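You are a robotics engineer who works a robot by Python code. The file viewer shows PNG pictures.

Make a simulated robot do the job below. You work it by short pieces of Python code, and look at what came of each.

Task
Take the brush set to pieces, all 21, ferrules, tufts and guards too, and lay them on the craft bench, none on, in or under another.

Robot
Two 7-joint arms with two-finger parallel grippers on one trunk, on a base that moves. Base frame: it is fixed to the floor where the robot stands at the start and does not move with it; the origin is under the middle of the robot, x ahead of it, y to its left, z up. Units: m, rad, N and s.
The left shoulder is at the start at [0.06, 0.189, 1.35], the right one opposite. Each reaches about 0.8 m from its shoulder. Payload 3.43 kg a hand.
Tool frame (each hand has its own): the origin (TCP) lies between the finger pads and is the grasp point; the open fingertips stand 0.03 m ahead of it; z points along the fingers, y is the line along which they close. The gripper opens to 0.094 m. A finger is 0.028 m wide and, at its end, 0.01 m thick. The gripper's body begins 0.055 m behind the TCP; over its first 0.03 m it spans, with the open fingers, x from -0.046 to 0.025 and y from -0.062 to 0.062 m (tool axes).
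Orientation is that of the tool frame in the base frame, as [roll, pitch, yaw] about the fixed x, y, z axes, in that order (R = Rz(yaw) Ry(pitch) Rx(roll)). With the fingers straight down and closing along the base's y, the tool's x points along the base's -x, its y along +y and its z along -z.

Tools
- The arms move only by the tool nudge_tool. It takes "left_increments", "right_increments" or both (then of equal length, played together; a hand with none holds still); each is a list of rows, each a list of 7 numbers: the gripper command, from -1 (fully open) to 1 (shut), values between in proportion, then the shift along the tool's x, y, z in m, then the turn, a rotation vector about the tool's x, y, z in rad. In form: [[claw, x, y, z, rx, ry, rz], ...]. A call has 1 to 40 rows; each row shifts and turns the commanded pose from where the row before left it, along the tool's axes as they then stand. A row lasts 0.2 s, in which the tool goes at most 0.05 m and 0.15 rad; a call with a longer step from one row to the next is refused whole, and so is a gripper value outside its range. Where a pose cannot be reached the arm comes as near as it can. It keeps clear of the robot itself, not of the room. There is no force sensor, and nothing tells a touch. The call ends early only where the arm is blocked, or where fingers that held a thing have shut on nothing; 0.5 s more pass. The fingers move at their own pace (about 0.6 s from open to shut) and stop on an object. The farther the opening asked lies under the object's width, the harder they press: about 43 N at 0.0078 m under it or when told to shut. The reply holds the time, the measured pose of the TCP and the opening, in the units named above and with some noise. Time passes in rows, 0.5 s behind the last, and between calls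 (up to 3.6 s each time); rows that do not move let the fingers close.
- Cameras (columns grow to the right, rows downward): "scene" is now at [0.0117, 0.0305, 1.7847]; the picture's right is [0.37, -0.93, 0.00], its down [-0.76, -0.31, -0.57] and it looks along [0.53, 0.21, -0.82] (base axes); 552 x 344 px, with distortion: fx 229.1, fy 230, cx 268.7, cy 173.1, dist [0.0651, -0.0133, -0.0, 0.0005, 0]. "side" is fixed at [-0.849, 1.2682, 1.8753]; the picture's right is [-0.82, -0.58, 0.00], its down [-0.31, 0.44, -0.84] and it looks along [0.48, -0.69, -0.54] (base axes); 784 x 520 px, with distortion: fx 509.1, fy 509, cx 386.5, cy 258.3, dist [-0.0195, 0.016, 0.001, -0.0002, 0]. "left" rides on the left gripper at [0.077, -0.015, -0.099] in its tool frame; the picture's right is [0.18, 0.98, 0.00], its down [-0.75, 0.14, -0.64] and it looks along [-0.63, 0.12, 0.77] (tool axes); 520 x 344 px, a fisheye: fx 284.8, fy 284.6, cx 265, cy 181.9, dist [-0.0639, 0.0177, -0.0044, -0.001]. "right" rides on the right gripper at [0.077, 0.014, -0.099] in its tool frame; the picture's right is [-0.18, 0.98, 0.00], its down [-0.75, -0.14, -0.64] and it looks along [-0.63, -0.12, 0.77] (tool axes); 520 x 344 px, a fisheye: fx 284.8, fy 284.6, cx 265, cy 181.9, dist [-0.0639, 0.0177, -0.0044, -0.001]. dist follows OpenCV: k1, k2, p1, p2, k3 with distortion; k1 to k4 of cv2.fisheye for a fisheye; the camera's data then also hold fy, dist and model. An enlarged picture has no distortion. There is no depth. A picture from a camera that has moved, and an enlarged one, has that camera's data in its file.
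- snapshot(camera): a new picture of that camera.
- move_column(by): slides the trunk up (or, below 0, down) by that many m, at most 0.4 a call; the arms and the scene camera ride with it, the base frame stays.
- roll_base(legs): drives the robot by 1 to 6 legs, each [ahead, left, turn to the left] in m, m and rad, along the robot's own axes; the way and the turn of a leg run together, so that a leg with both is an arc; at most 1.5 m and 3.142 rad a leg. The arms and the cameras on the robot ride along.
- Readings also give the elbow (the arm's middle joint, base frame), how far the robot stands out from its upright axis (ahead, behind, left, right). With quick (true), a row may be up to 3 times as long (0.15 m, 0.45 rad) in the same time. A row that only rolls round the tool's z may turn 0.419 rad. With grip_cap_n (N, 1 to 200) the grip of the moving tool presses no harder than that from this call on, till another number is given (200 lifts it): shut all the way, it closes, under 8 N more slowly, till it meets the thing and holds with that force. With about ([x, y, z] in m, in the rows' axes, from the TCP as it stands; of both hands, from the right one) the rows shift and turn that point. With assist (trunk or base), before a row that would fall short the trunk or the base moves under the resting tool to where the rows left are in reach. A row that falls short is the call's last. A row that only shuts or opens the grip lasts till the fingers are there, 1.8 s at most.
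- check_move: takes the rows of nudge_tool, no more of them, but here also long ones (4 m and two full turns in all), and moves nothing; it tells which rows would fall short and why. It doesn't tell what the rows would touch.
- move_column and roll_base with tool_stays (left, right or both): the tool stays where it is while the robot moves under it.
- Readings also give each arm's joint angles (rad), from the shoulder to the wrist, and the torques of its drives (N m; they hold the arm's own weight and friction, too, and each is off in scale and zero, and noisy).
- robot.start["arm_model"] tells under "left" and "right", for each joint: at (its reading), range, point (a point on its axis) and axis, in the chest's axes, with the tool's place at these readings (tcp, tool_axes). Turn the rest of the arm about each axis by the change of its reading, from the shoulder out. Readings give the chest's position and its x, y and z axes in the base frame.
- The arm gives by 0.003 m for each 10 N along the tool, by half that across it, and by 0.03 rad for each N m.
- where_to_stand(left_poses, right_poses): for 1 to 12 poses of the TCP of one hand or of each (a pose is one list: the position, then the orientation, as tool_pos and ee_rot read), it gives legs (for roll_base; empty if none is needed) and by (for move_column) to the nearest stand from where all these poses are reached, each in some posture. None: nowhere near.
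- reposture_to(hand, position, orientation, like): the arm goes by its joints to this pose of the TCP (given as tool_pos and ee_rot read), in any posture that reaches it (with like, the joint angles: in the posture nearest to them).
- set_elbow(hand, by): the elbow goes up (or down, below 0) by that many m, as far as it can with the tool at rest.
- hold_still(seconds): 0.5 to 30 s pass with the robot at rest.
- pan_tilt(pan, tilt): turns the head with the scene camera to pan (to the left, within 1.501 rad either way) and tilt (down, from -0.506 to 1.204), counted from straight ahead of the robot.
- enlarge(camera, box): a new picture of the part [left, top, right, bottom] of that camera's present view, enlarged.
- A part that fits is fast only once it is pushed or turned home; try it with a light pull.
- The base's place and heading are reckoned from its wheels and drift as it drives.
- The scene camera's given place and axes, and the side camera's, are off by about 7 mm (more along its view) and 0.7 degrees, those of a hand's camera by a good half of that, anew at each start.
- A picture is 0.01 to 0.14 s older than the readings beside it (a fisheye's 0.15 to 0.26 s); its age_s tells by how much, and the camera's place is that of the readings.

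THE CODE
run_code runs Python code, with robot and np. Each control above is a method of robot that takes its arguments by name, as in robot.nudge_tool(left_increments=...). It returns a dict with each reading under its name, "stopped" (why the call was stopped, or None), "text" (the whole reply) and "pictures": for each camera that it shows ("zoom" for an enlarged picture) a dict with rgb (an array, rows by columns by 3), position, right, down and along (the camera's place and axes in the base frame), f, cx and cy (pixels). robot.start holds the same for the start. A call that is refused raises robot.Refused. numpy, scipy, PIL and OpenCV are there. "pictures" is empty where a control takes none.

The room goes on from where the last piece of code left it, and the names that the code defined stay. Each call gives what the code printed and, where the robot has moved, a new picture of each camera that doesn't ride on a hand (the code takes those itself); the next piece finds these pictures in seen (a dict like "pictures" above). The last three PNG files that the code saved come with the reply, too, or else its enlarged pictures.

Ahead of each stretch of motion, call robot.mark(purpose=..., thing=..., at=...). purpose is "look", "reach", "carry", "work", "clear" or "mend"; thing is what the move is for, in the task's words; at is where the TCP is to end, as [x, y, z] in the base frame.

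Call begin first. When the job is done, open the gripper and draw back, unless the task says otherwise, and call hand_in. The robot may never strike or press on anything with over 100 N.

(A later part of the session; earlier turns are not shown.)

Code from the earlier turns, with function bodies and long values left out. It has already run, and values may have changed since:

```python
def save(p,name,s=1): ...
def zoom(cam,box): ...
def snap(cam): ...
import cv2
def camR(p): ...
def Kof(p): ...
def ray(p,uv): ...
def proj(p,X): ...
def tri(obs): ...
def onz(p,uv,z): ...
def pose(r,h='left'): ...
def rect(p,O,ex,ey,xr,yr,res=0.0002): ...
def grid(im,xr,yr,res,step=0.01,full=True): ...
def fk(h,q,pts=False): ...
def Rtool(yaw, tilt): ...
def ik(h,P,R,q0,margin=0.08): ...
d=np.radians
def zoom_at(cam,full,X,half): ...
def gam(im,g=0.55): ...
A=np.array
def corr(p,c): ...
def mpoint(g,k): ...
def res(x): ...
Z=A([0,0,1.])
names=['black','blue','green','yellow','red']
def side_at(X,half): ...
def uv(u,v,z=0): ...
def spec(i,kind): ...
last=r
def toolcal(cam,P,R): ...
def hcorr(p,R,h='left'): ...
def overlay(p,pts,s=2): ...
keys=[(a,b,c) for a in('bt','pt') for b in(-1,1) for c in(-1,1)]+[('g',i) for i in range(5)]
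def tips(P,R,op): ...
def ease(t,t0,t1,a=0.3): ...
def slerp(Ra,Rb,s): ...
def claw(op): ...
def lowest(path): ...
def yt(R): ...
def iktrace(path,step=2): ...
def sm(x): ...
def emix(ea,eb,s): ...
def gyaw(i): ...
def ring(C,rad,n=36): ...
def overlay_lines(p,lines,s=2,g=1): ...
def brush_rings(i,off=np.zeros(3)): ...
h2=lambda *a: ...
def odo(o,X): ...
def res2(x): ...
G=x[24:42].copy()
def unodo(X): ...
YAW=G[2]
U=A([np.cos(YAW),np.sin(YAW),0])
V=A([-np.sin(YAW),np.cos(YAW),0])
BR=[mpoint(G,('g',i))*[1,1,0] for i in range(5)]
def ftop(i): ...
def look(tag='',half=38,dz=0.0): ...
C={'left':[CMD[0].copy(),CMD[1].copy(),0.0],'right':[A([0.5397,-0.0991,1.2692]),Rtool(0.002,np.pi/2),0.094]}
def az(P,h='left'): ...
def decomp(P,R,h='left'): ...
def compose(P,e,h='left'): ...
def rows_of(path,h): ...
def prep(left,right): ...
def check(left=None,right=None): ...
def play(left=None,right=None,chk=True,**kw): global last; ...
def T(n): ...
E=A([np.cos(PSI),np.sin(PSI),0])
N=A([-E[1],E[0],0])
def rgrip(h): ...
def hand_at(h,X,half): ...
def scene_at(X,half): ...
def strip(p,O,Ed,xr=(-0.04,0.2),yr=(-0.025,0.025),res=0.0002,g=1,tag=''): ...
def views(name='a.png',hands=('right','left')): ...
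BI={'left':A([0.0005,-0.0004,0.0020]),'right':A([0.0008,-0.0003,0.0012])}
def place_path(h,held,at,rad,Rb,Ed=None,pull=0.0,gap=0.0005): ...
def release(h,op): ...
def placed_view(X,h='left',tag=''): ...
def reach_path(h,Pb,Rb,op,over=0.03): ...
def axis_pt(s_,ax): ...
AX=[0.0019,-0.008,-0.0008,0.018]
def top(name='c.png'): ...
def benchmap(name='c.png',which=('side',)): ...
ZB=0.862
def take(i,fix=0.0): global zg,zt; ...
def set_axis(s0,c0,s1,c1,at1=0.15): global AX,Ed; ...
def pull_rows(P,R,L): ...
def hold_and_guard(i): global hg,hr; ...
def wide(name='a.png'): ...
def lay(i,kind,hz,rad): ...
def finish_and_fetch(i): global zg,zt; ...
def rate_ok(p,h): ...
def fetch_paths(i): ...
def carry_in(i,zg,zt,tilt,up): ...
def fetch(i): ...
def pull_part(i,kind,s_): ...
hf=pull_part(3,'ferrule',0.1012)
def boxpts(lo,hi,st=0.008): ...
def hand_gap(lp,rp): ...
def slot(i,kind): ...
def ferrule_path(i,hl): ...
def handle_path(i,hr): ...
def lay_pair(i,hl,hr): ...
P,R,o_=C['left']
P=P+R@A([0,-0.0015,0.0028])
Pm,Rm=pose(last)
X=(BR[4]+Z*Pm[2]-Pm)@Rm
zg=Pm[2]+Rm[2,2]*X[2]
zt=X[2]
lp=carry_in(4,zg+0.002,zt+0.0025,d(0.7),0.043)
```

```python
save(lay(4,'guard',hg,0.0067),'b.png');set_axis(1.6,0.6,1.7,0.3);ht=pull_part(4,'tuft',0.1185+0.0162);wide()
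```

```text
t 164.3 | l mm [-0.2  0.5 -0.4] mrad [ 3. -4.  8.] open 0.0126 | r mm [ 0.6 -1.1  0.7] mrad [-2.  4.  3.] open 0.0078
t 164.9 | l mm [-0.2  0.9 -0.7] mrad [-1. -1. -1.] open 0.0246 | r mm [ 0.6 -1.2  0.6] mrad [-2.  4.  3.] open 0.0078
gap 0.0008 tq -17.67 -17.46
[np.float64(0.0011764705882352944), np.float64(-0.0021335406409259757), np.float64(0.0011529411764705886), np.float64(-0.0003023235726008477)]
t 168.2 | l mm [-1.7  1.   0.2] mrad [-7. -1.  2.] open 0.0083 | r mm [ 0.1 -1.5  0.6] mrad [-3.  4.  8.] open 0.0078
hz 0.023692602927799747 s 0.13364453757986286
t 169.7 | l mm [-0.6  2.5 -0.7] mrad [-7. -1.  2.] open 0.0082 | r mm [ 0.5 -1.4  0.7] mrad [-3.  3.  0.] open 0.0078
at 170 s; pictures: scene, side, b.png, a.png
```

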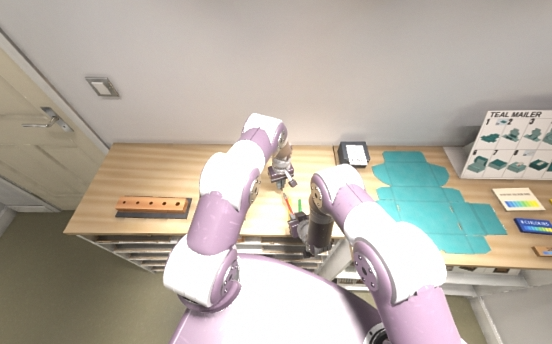

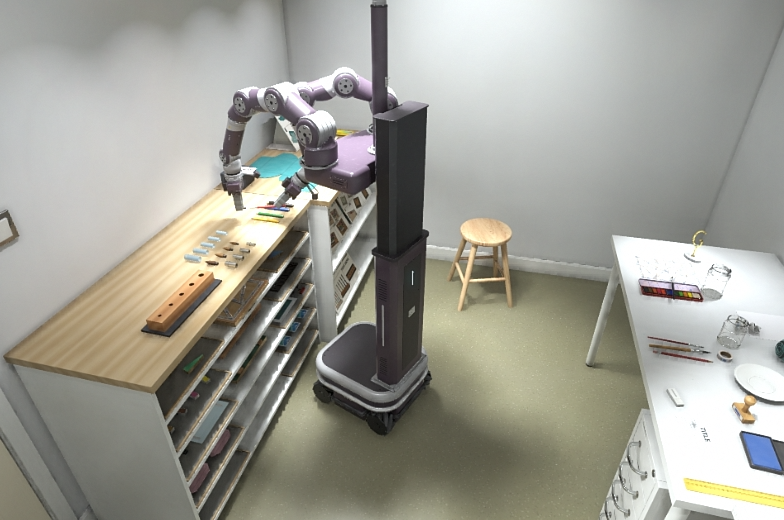

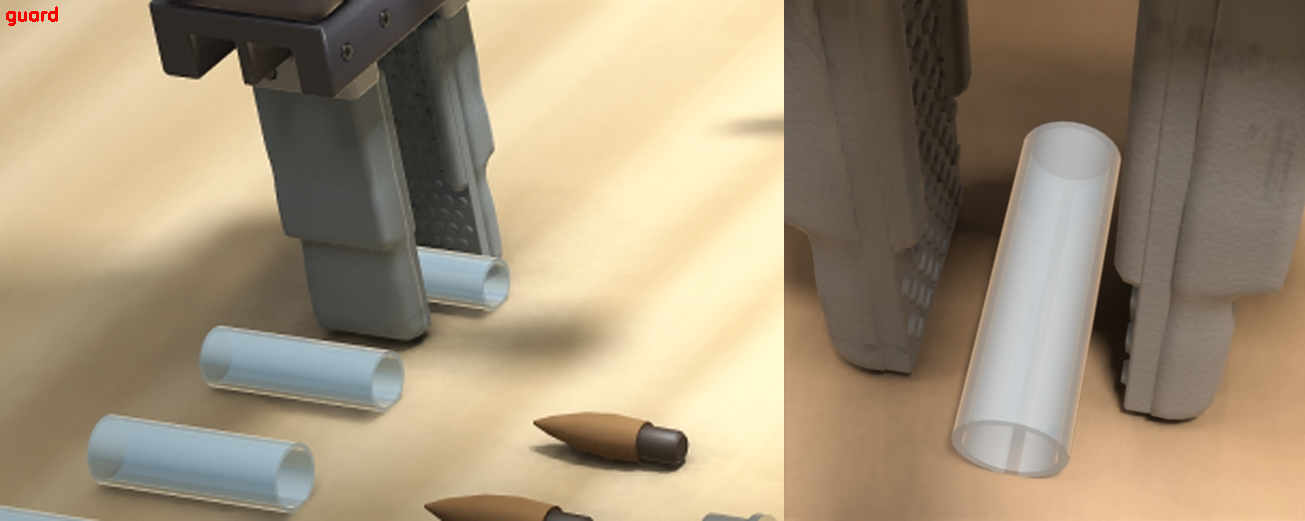

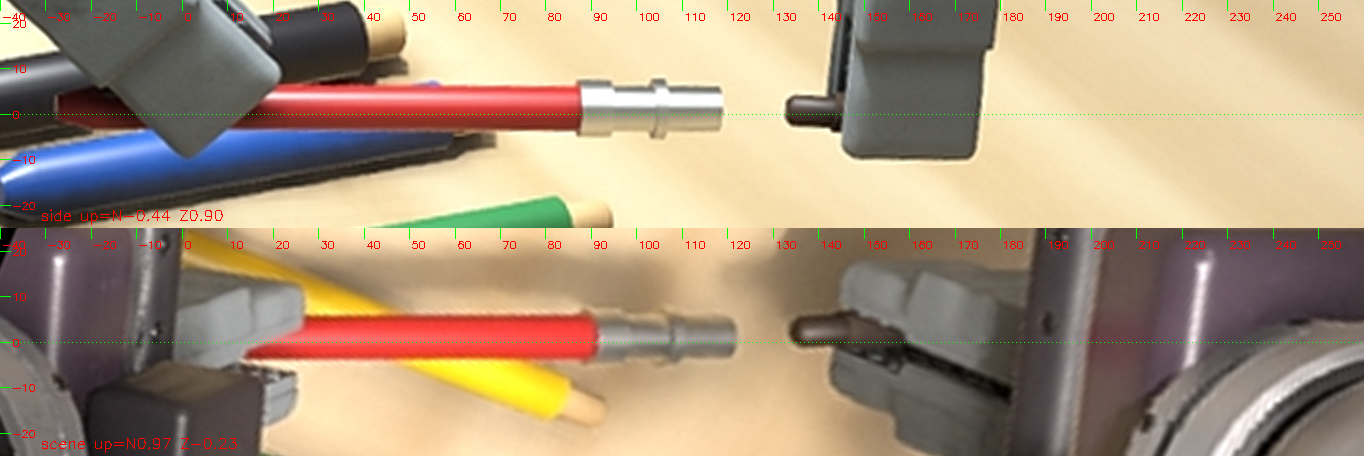

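```python
g=hand_gap(place_path('left',A([0.001,0,ht]),slot(4,'tuft'),0.0045,Rtool(YAW,np.pi/2),gap=0.002),[tuple(C['right'])]);print(g);assert g.min()>0.025
save(lay(4,'tuft',ht,0.0045),'b.png');set_axis(1.5,0.6,1.3,0.6);hf=pull_part(4,'ferrule',0.1035);wide()
```

```text
[0.06  0.054 0.07  0.08  0.08  0.08  0.08 ]
t 171.5 | l mm [-1.2  0.1 -0.6] mrad [-4. -3.  4.] open 0.0082 | r mm [ 0.5 -1.2  0.7] mrad [-3.  3.  0.] open 0.0078
t 172.0 | l mm [-0.7 -1.9 -0.6] mrad [-4. -2.  4.] open 0.0201 | r mm [ 0.5 -1.2  0.7] mrad [-3.  3.  0.] open 0.0078
gap 0.0023073970722002545 tq -14.36 -15.26
[np.float64(0.001146670121793211), np.float64(-0.0003973395525611132), np.float64(0.0010272609484322365), np.float64(-0.0016757363738446915)]
t 175.7 | l mm [-0.3 -0.1 -0.4] mrad [ 1. -2.  1.] open 0.0123 | r mm [ 0.3 -1.5  0.7] mrad [-1.  5.  7.] open 0.0078
hz 0.023146106554070425 s 0.10284110376873007
t 177.0 | l mm [-0.7 -0.5  0.6] mrad [1. 1. 1.] open 0.0123 | r mm [ 0.6 -1.4  0.7] mrad [-2.  3.  2.] open 0.0078
at 177 s; pictures: scene, side, b.png, a.png
```

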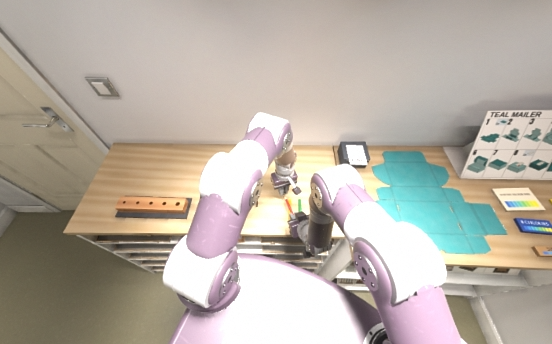

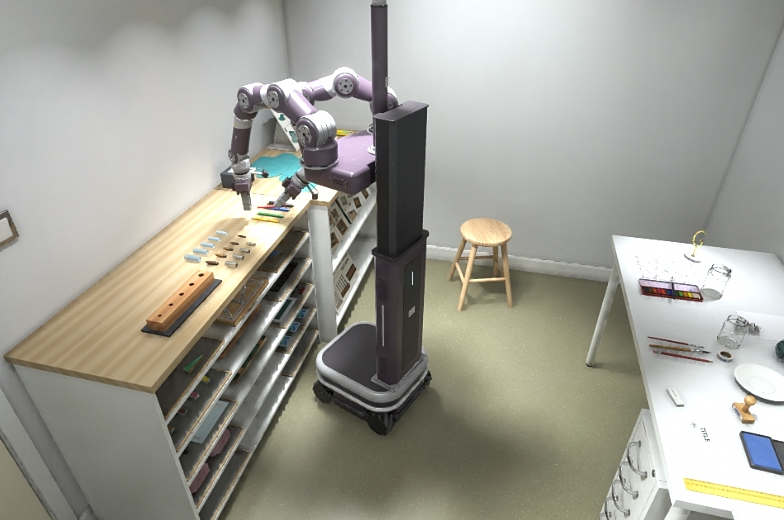

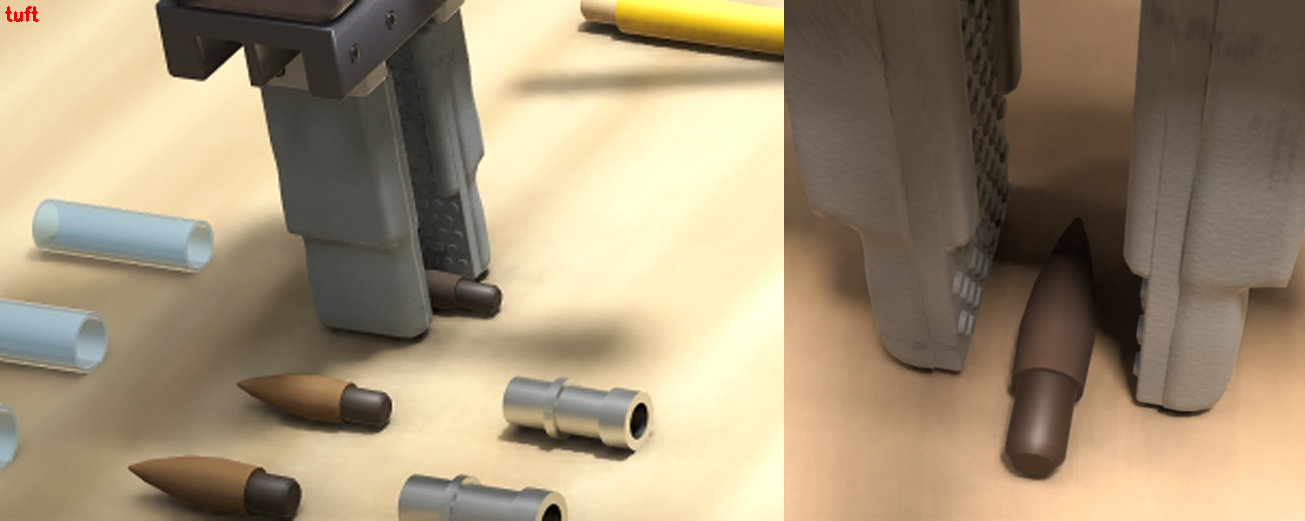

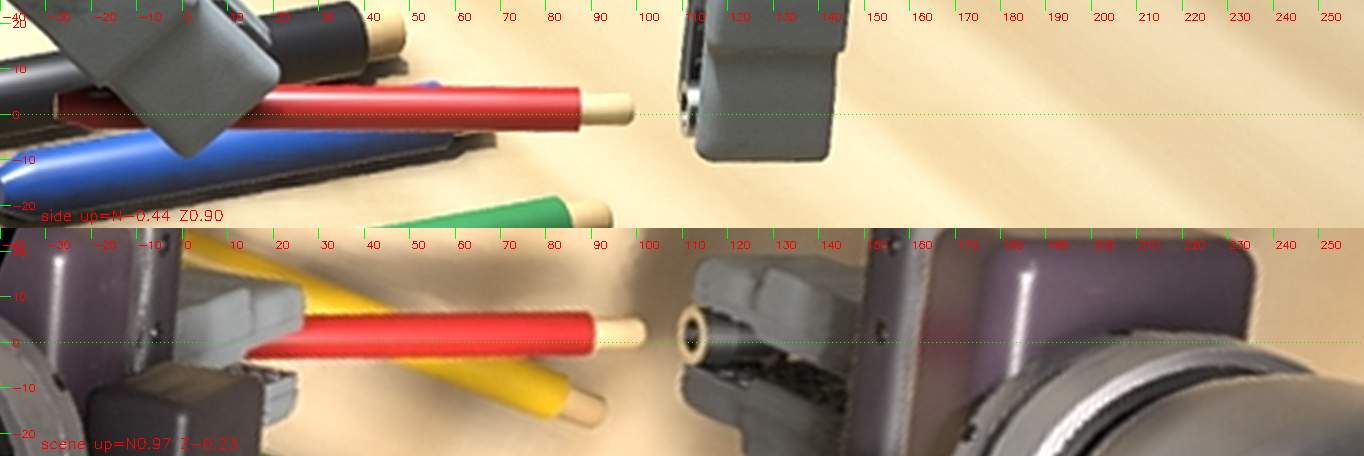

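```python
lp=ferrule_path(4,hf);g=hand_gap(lp,[tuple(C['right'])]);print(g);assert g.min()>0.025
robot.mark(purpose='carry',thing='ferrule of the red brush',at=list(lp[-1][0]))
play(lp)
Pend=uv(0.56,0.12,1.08)
robot.mark(purpose='clear',thing='ferrule of the red brush',at=list(Pend))
release('left',0.023);v1=placed_view(slot(4,'ferrule')+Z*(ZB+0.01))
Pa,Ra,oa=C['left'];D=Pend-Pa
lp=[(Pa+D*A([ease(t,0.5,2.0),ease(t,0.5,2.0),ease(t,0,2.0)]),Ra,oa+(0.094-oa)*ease(t,0.8,2.0)) for t in T(10)]
print(hand_gap(lp,[tuple(C['right'])]));play(lp)
h_=hr-0.001
rp=place_path('right',rgrip(h_),slot(4,'handle'),0.005,Rtool(YAW,d(45)+0.025),gap=h_+0.0005-0.005)
g=hand_gap([tuple(C['left'])],rp);assert g.min()>0.04
robot.mark(purpose='carry',thing='handle of the red brush',at=list(rp[-1][0]))
play(right=rp)
Pr=rp[-1][0]+Z*0.15-V*0.12
robot.mark(purpose='clear',thing='handle of the red brush',at=list(Pr))
release('right',0.020);save(np.vstack([v1,placed_view(slot(4,'handle')+U*0.02+Z*(ZB+0.01),'right')]),'a.png')
```

```text
[0.033 0.031 0.03  0.041 0.055 0.067 0.063 0.059 0.058 0.058]
t 179.3 | l mm [-2.4 -0.  -0.9] mrad [-5. -3.  3.] open 0.0123 | r mm [ 0.5 -1.2  0.7] mrad [-2.  3.  2.] open 0.0078
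t 179.9 | l mm [-2.2  0.5 -0.8] mrad [-6. -1.  3.] open 0.0239 | r mm [ 0.5 -1.2  0.7] mrad [-2.  3.  2.] open 0.0078
[0.058 0.061 0.068 0.078 0.104 0.14  0.178 0.216 0.24  0.248]
t 182.3 | l mm [-0.9  0.4 -0.2] mrad [-2. -1.  1.] open 0.0931 | r mm [ 0.7 -1.4  0.6] mrad [-2.  3.  1.] open 0.0078
t 184.0 | l mm [-1.   0.6 -0.5] mrad [-2. -1.  1.] open 0.0931 | r mm [0.6 0.8 0.6] mrad [-0.  2.  5.] open 0.0078
t 184.6 | l mm [-0.9  0.5 -0.4] mrad [-2. -1.  1.] open 0.0931 | r mm [1.  0.3 0.7] mrad [-2.  5.  4.] open 0.0199
at 185 s; pictures: scene, side, a.png
```

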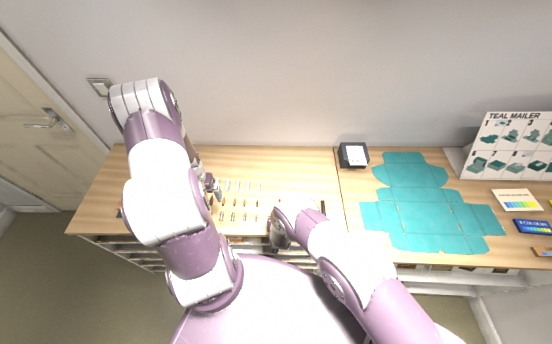

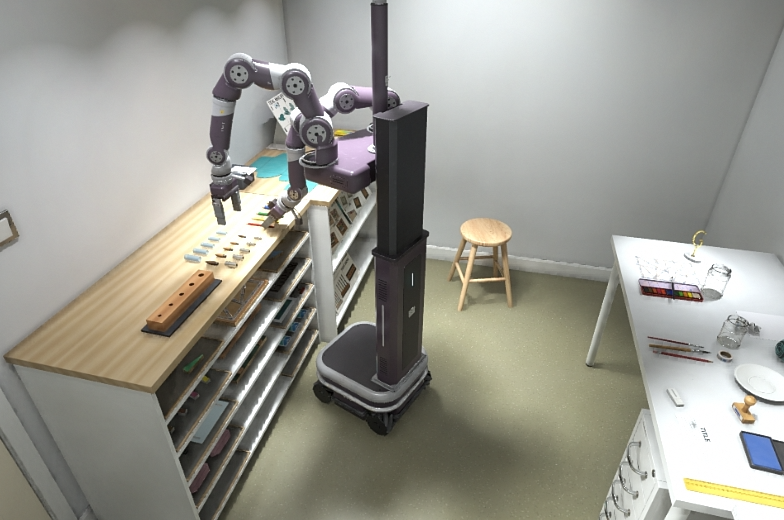

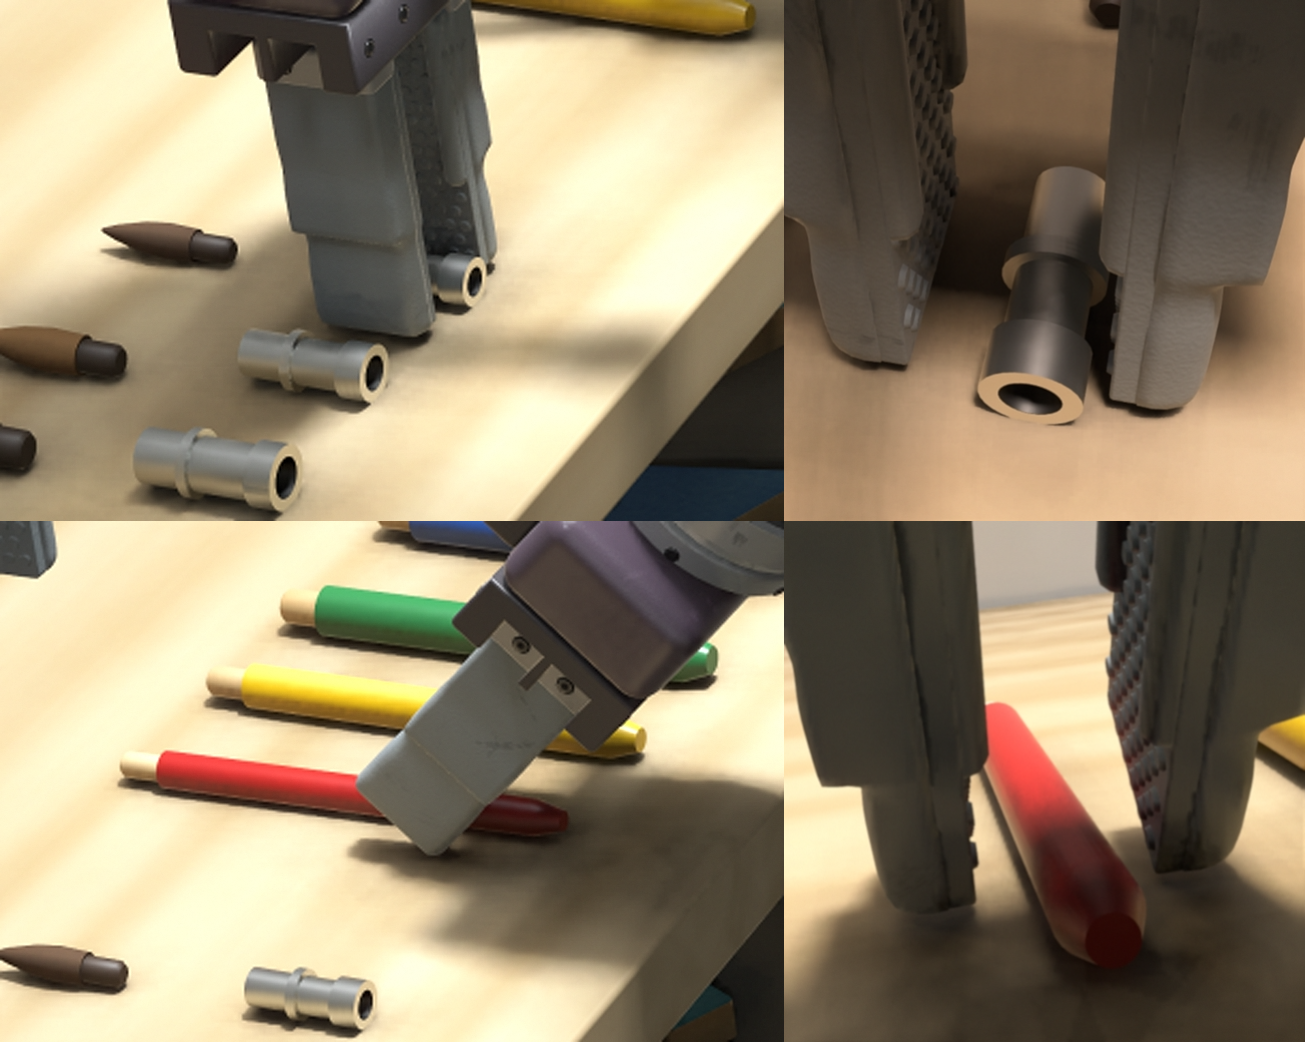

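```python
Pa,Ra,oa=C['right'];D=Pr-Pa
rp=[(Pa+D*A([ease(t,0.6,1.8),ease(t,0.6,1.8),ease(t,0,1.8)]),Ra,oa+(0.094-oa)*ease(t,0.8,1.6)) for t in T(9)]
play(right=rp)
benchmap('a.png',('side','scene'));save(side_at(uv(0.62,0.1,ZB),105),'b.png',2)
```

```text
t 186.9 | l mm [-1.   0.7 -0.5] mrad [-2. -1.  1.] open 0.0931 | r mm [ 0.3 -1.   0.8] mrad [-1. -0. -0.] open 0.0936
at 187 s; pictures: scene, side, a.png, b.png
```

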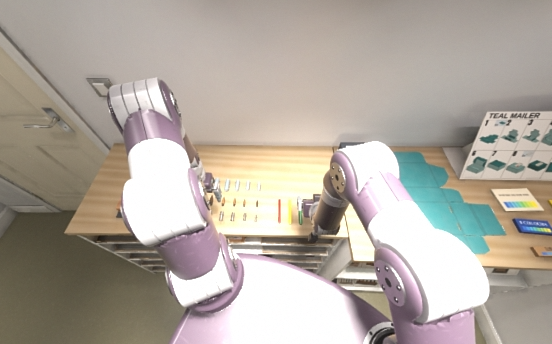

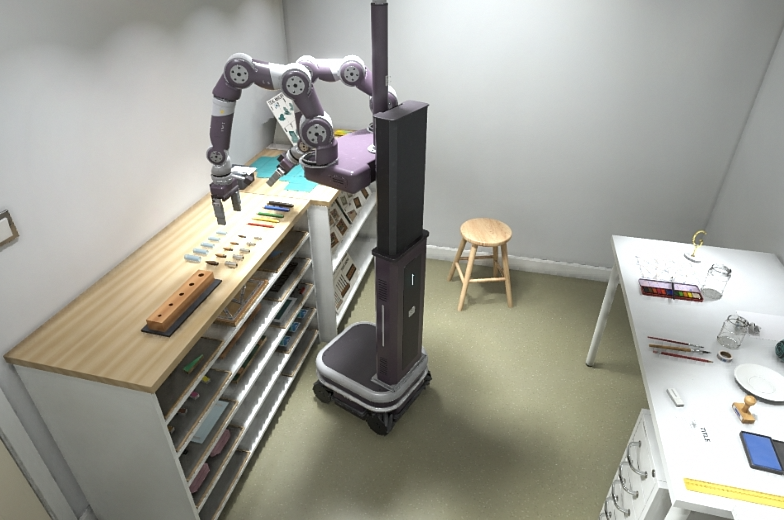

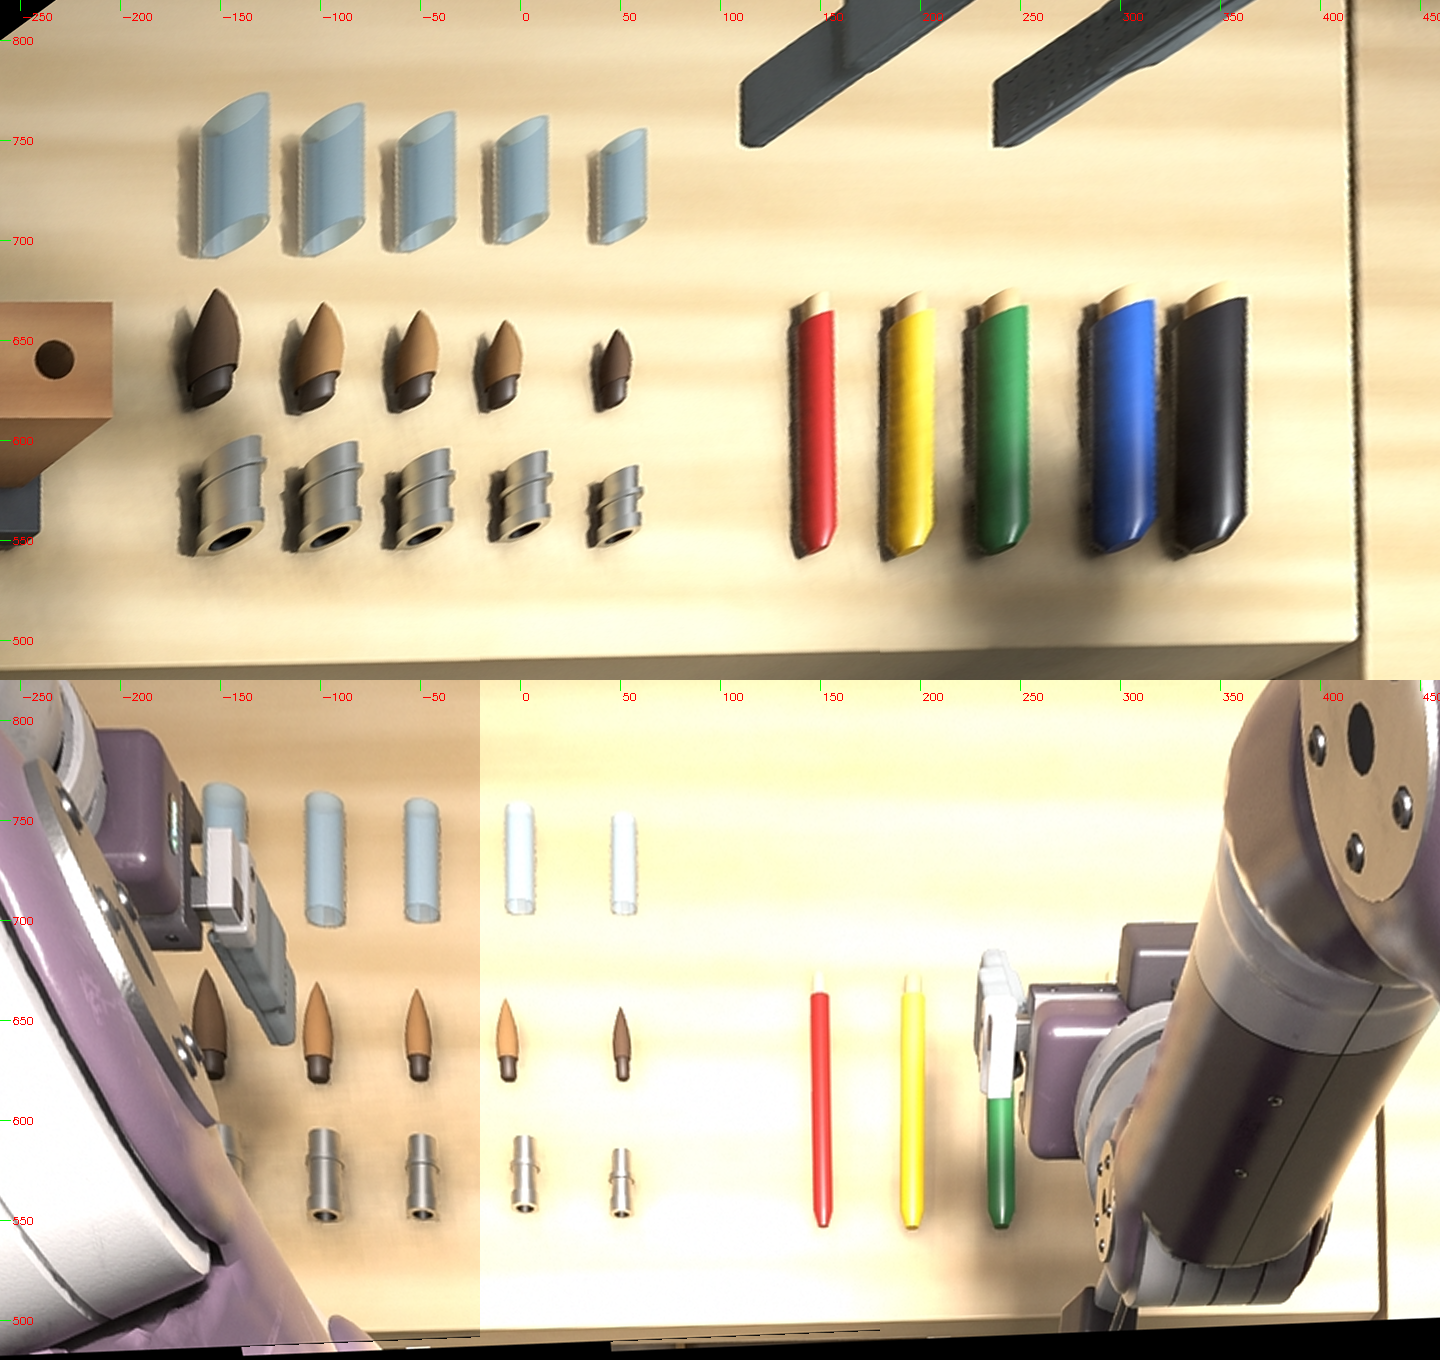

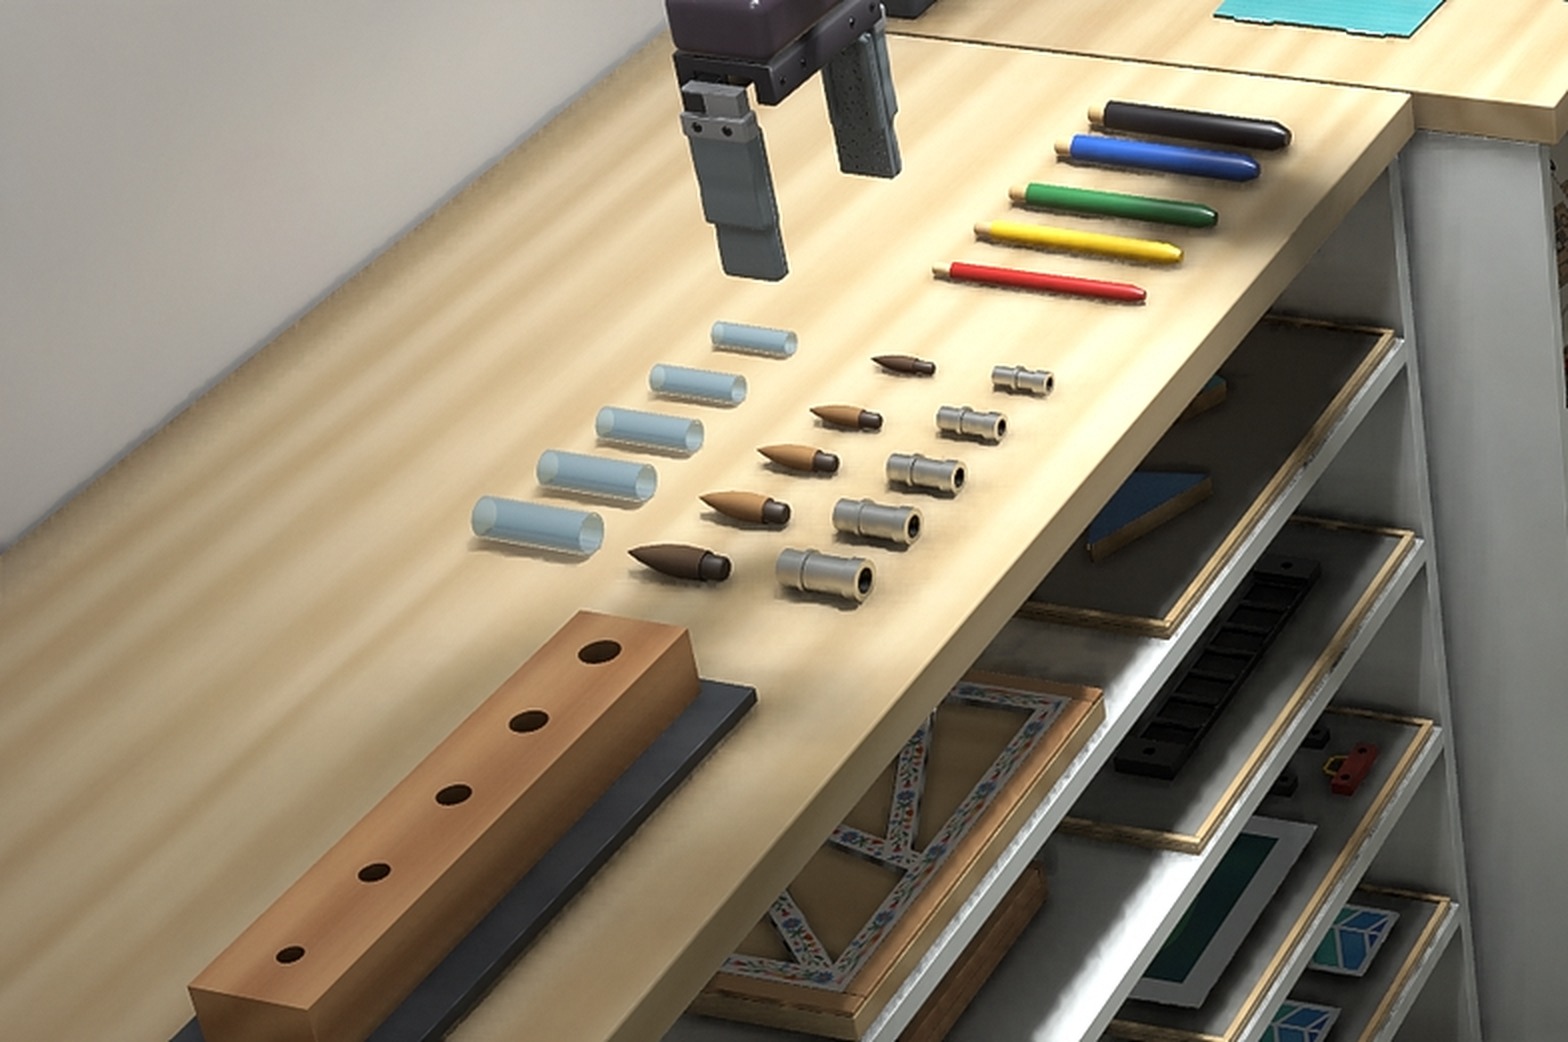

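```python
a=side_at(uv(0.62,-0.08,ZB),65)['rgb'].astype(float)
robot.hold_still(seconds=1.5)
b=side_at(uv(0.62,-0.08,ZB),65)['rgb'].astype(float)
df=cv2.GaussianBlur(np.abs(a-b).mean(2),(5,5),0);print(df.max(),(df>15).sum())
save(np.hstack([b.astype(np.uint8),np.repeat(np.clip(df*6,0,255).astype(np.uint8)[...,None],3,2)]),'a.png')
```

```text
22.911458333333332 21
at 188 s; pictures: scene, side, a.png
```

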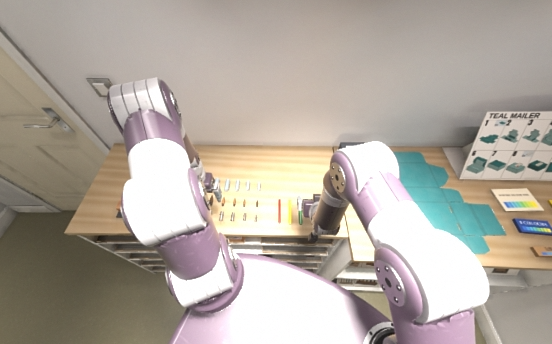

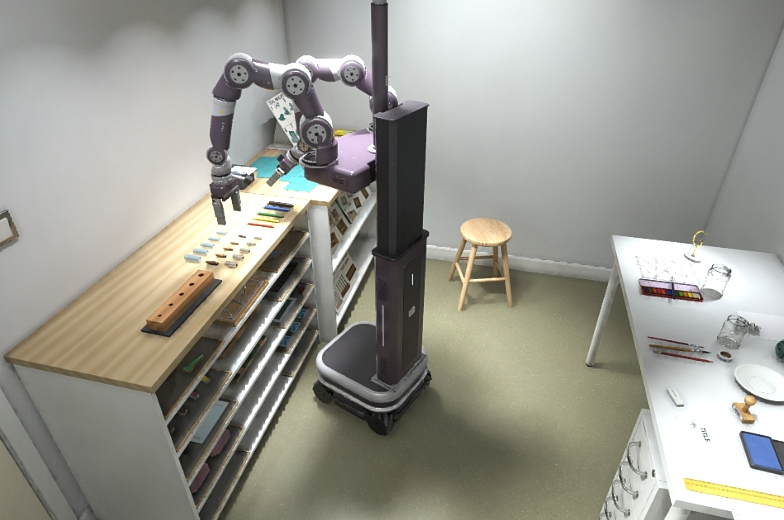

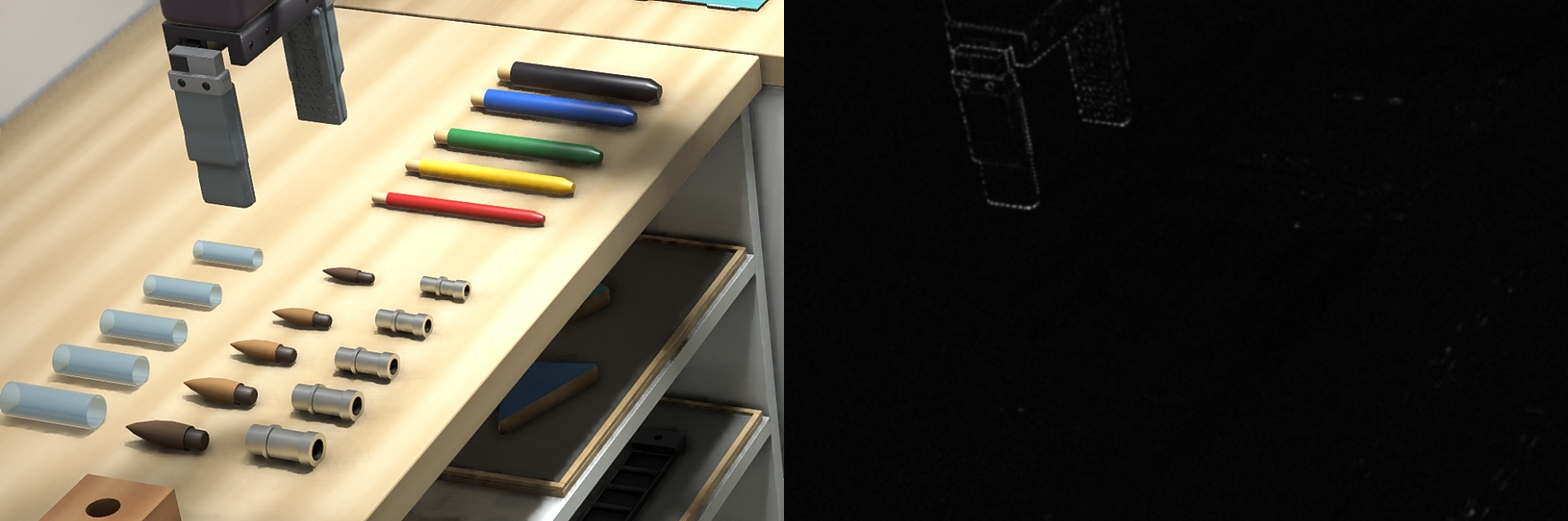

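Request:
hand_in()

```text
Handed in.
```

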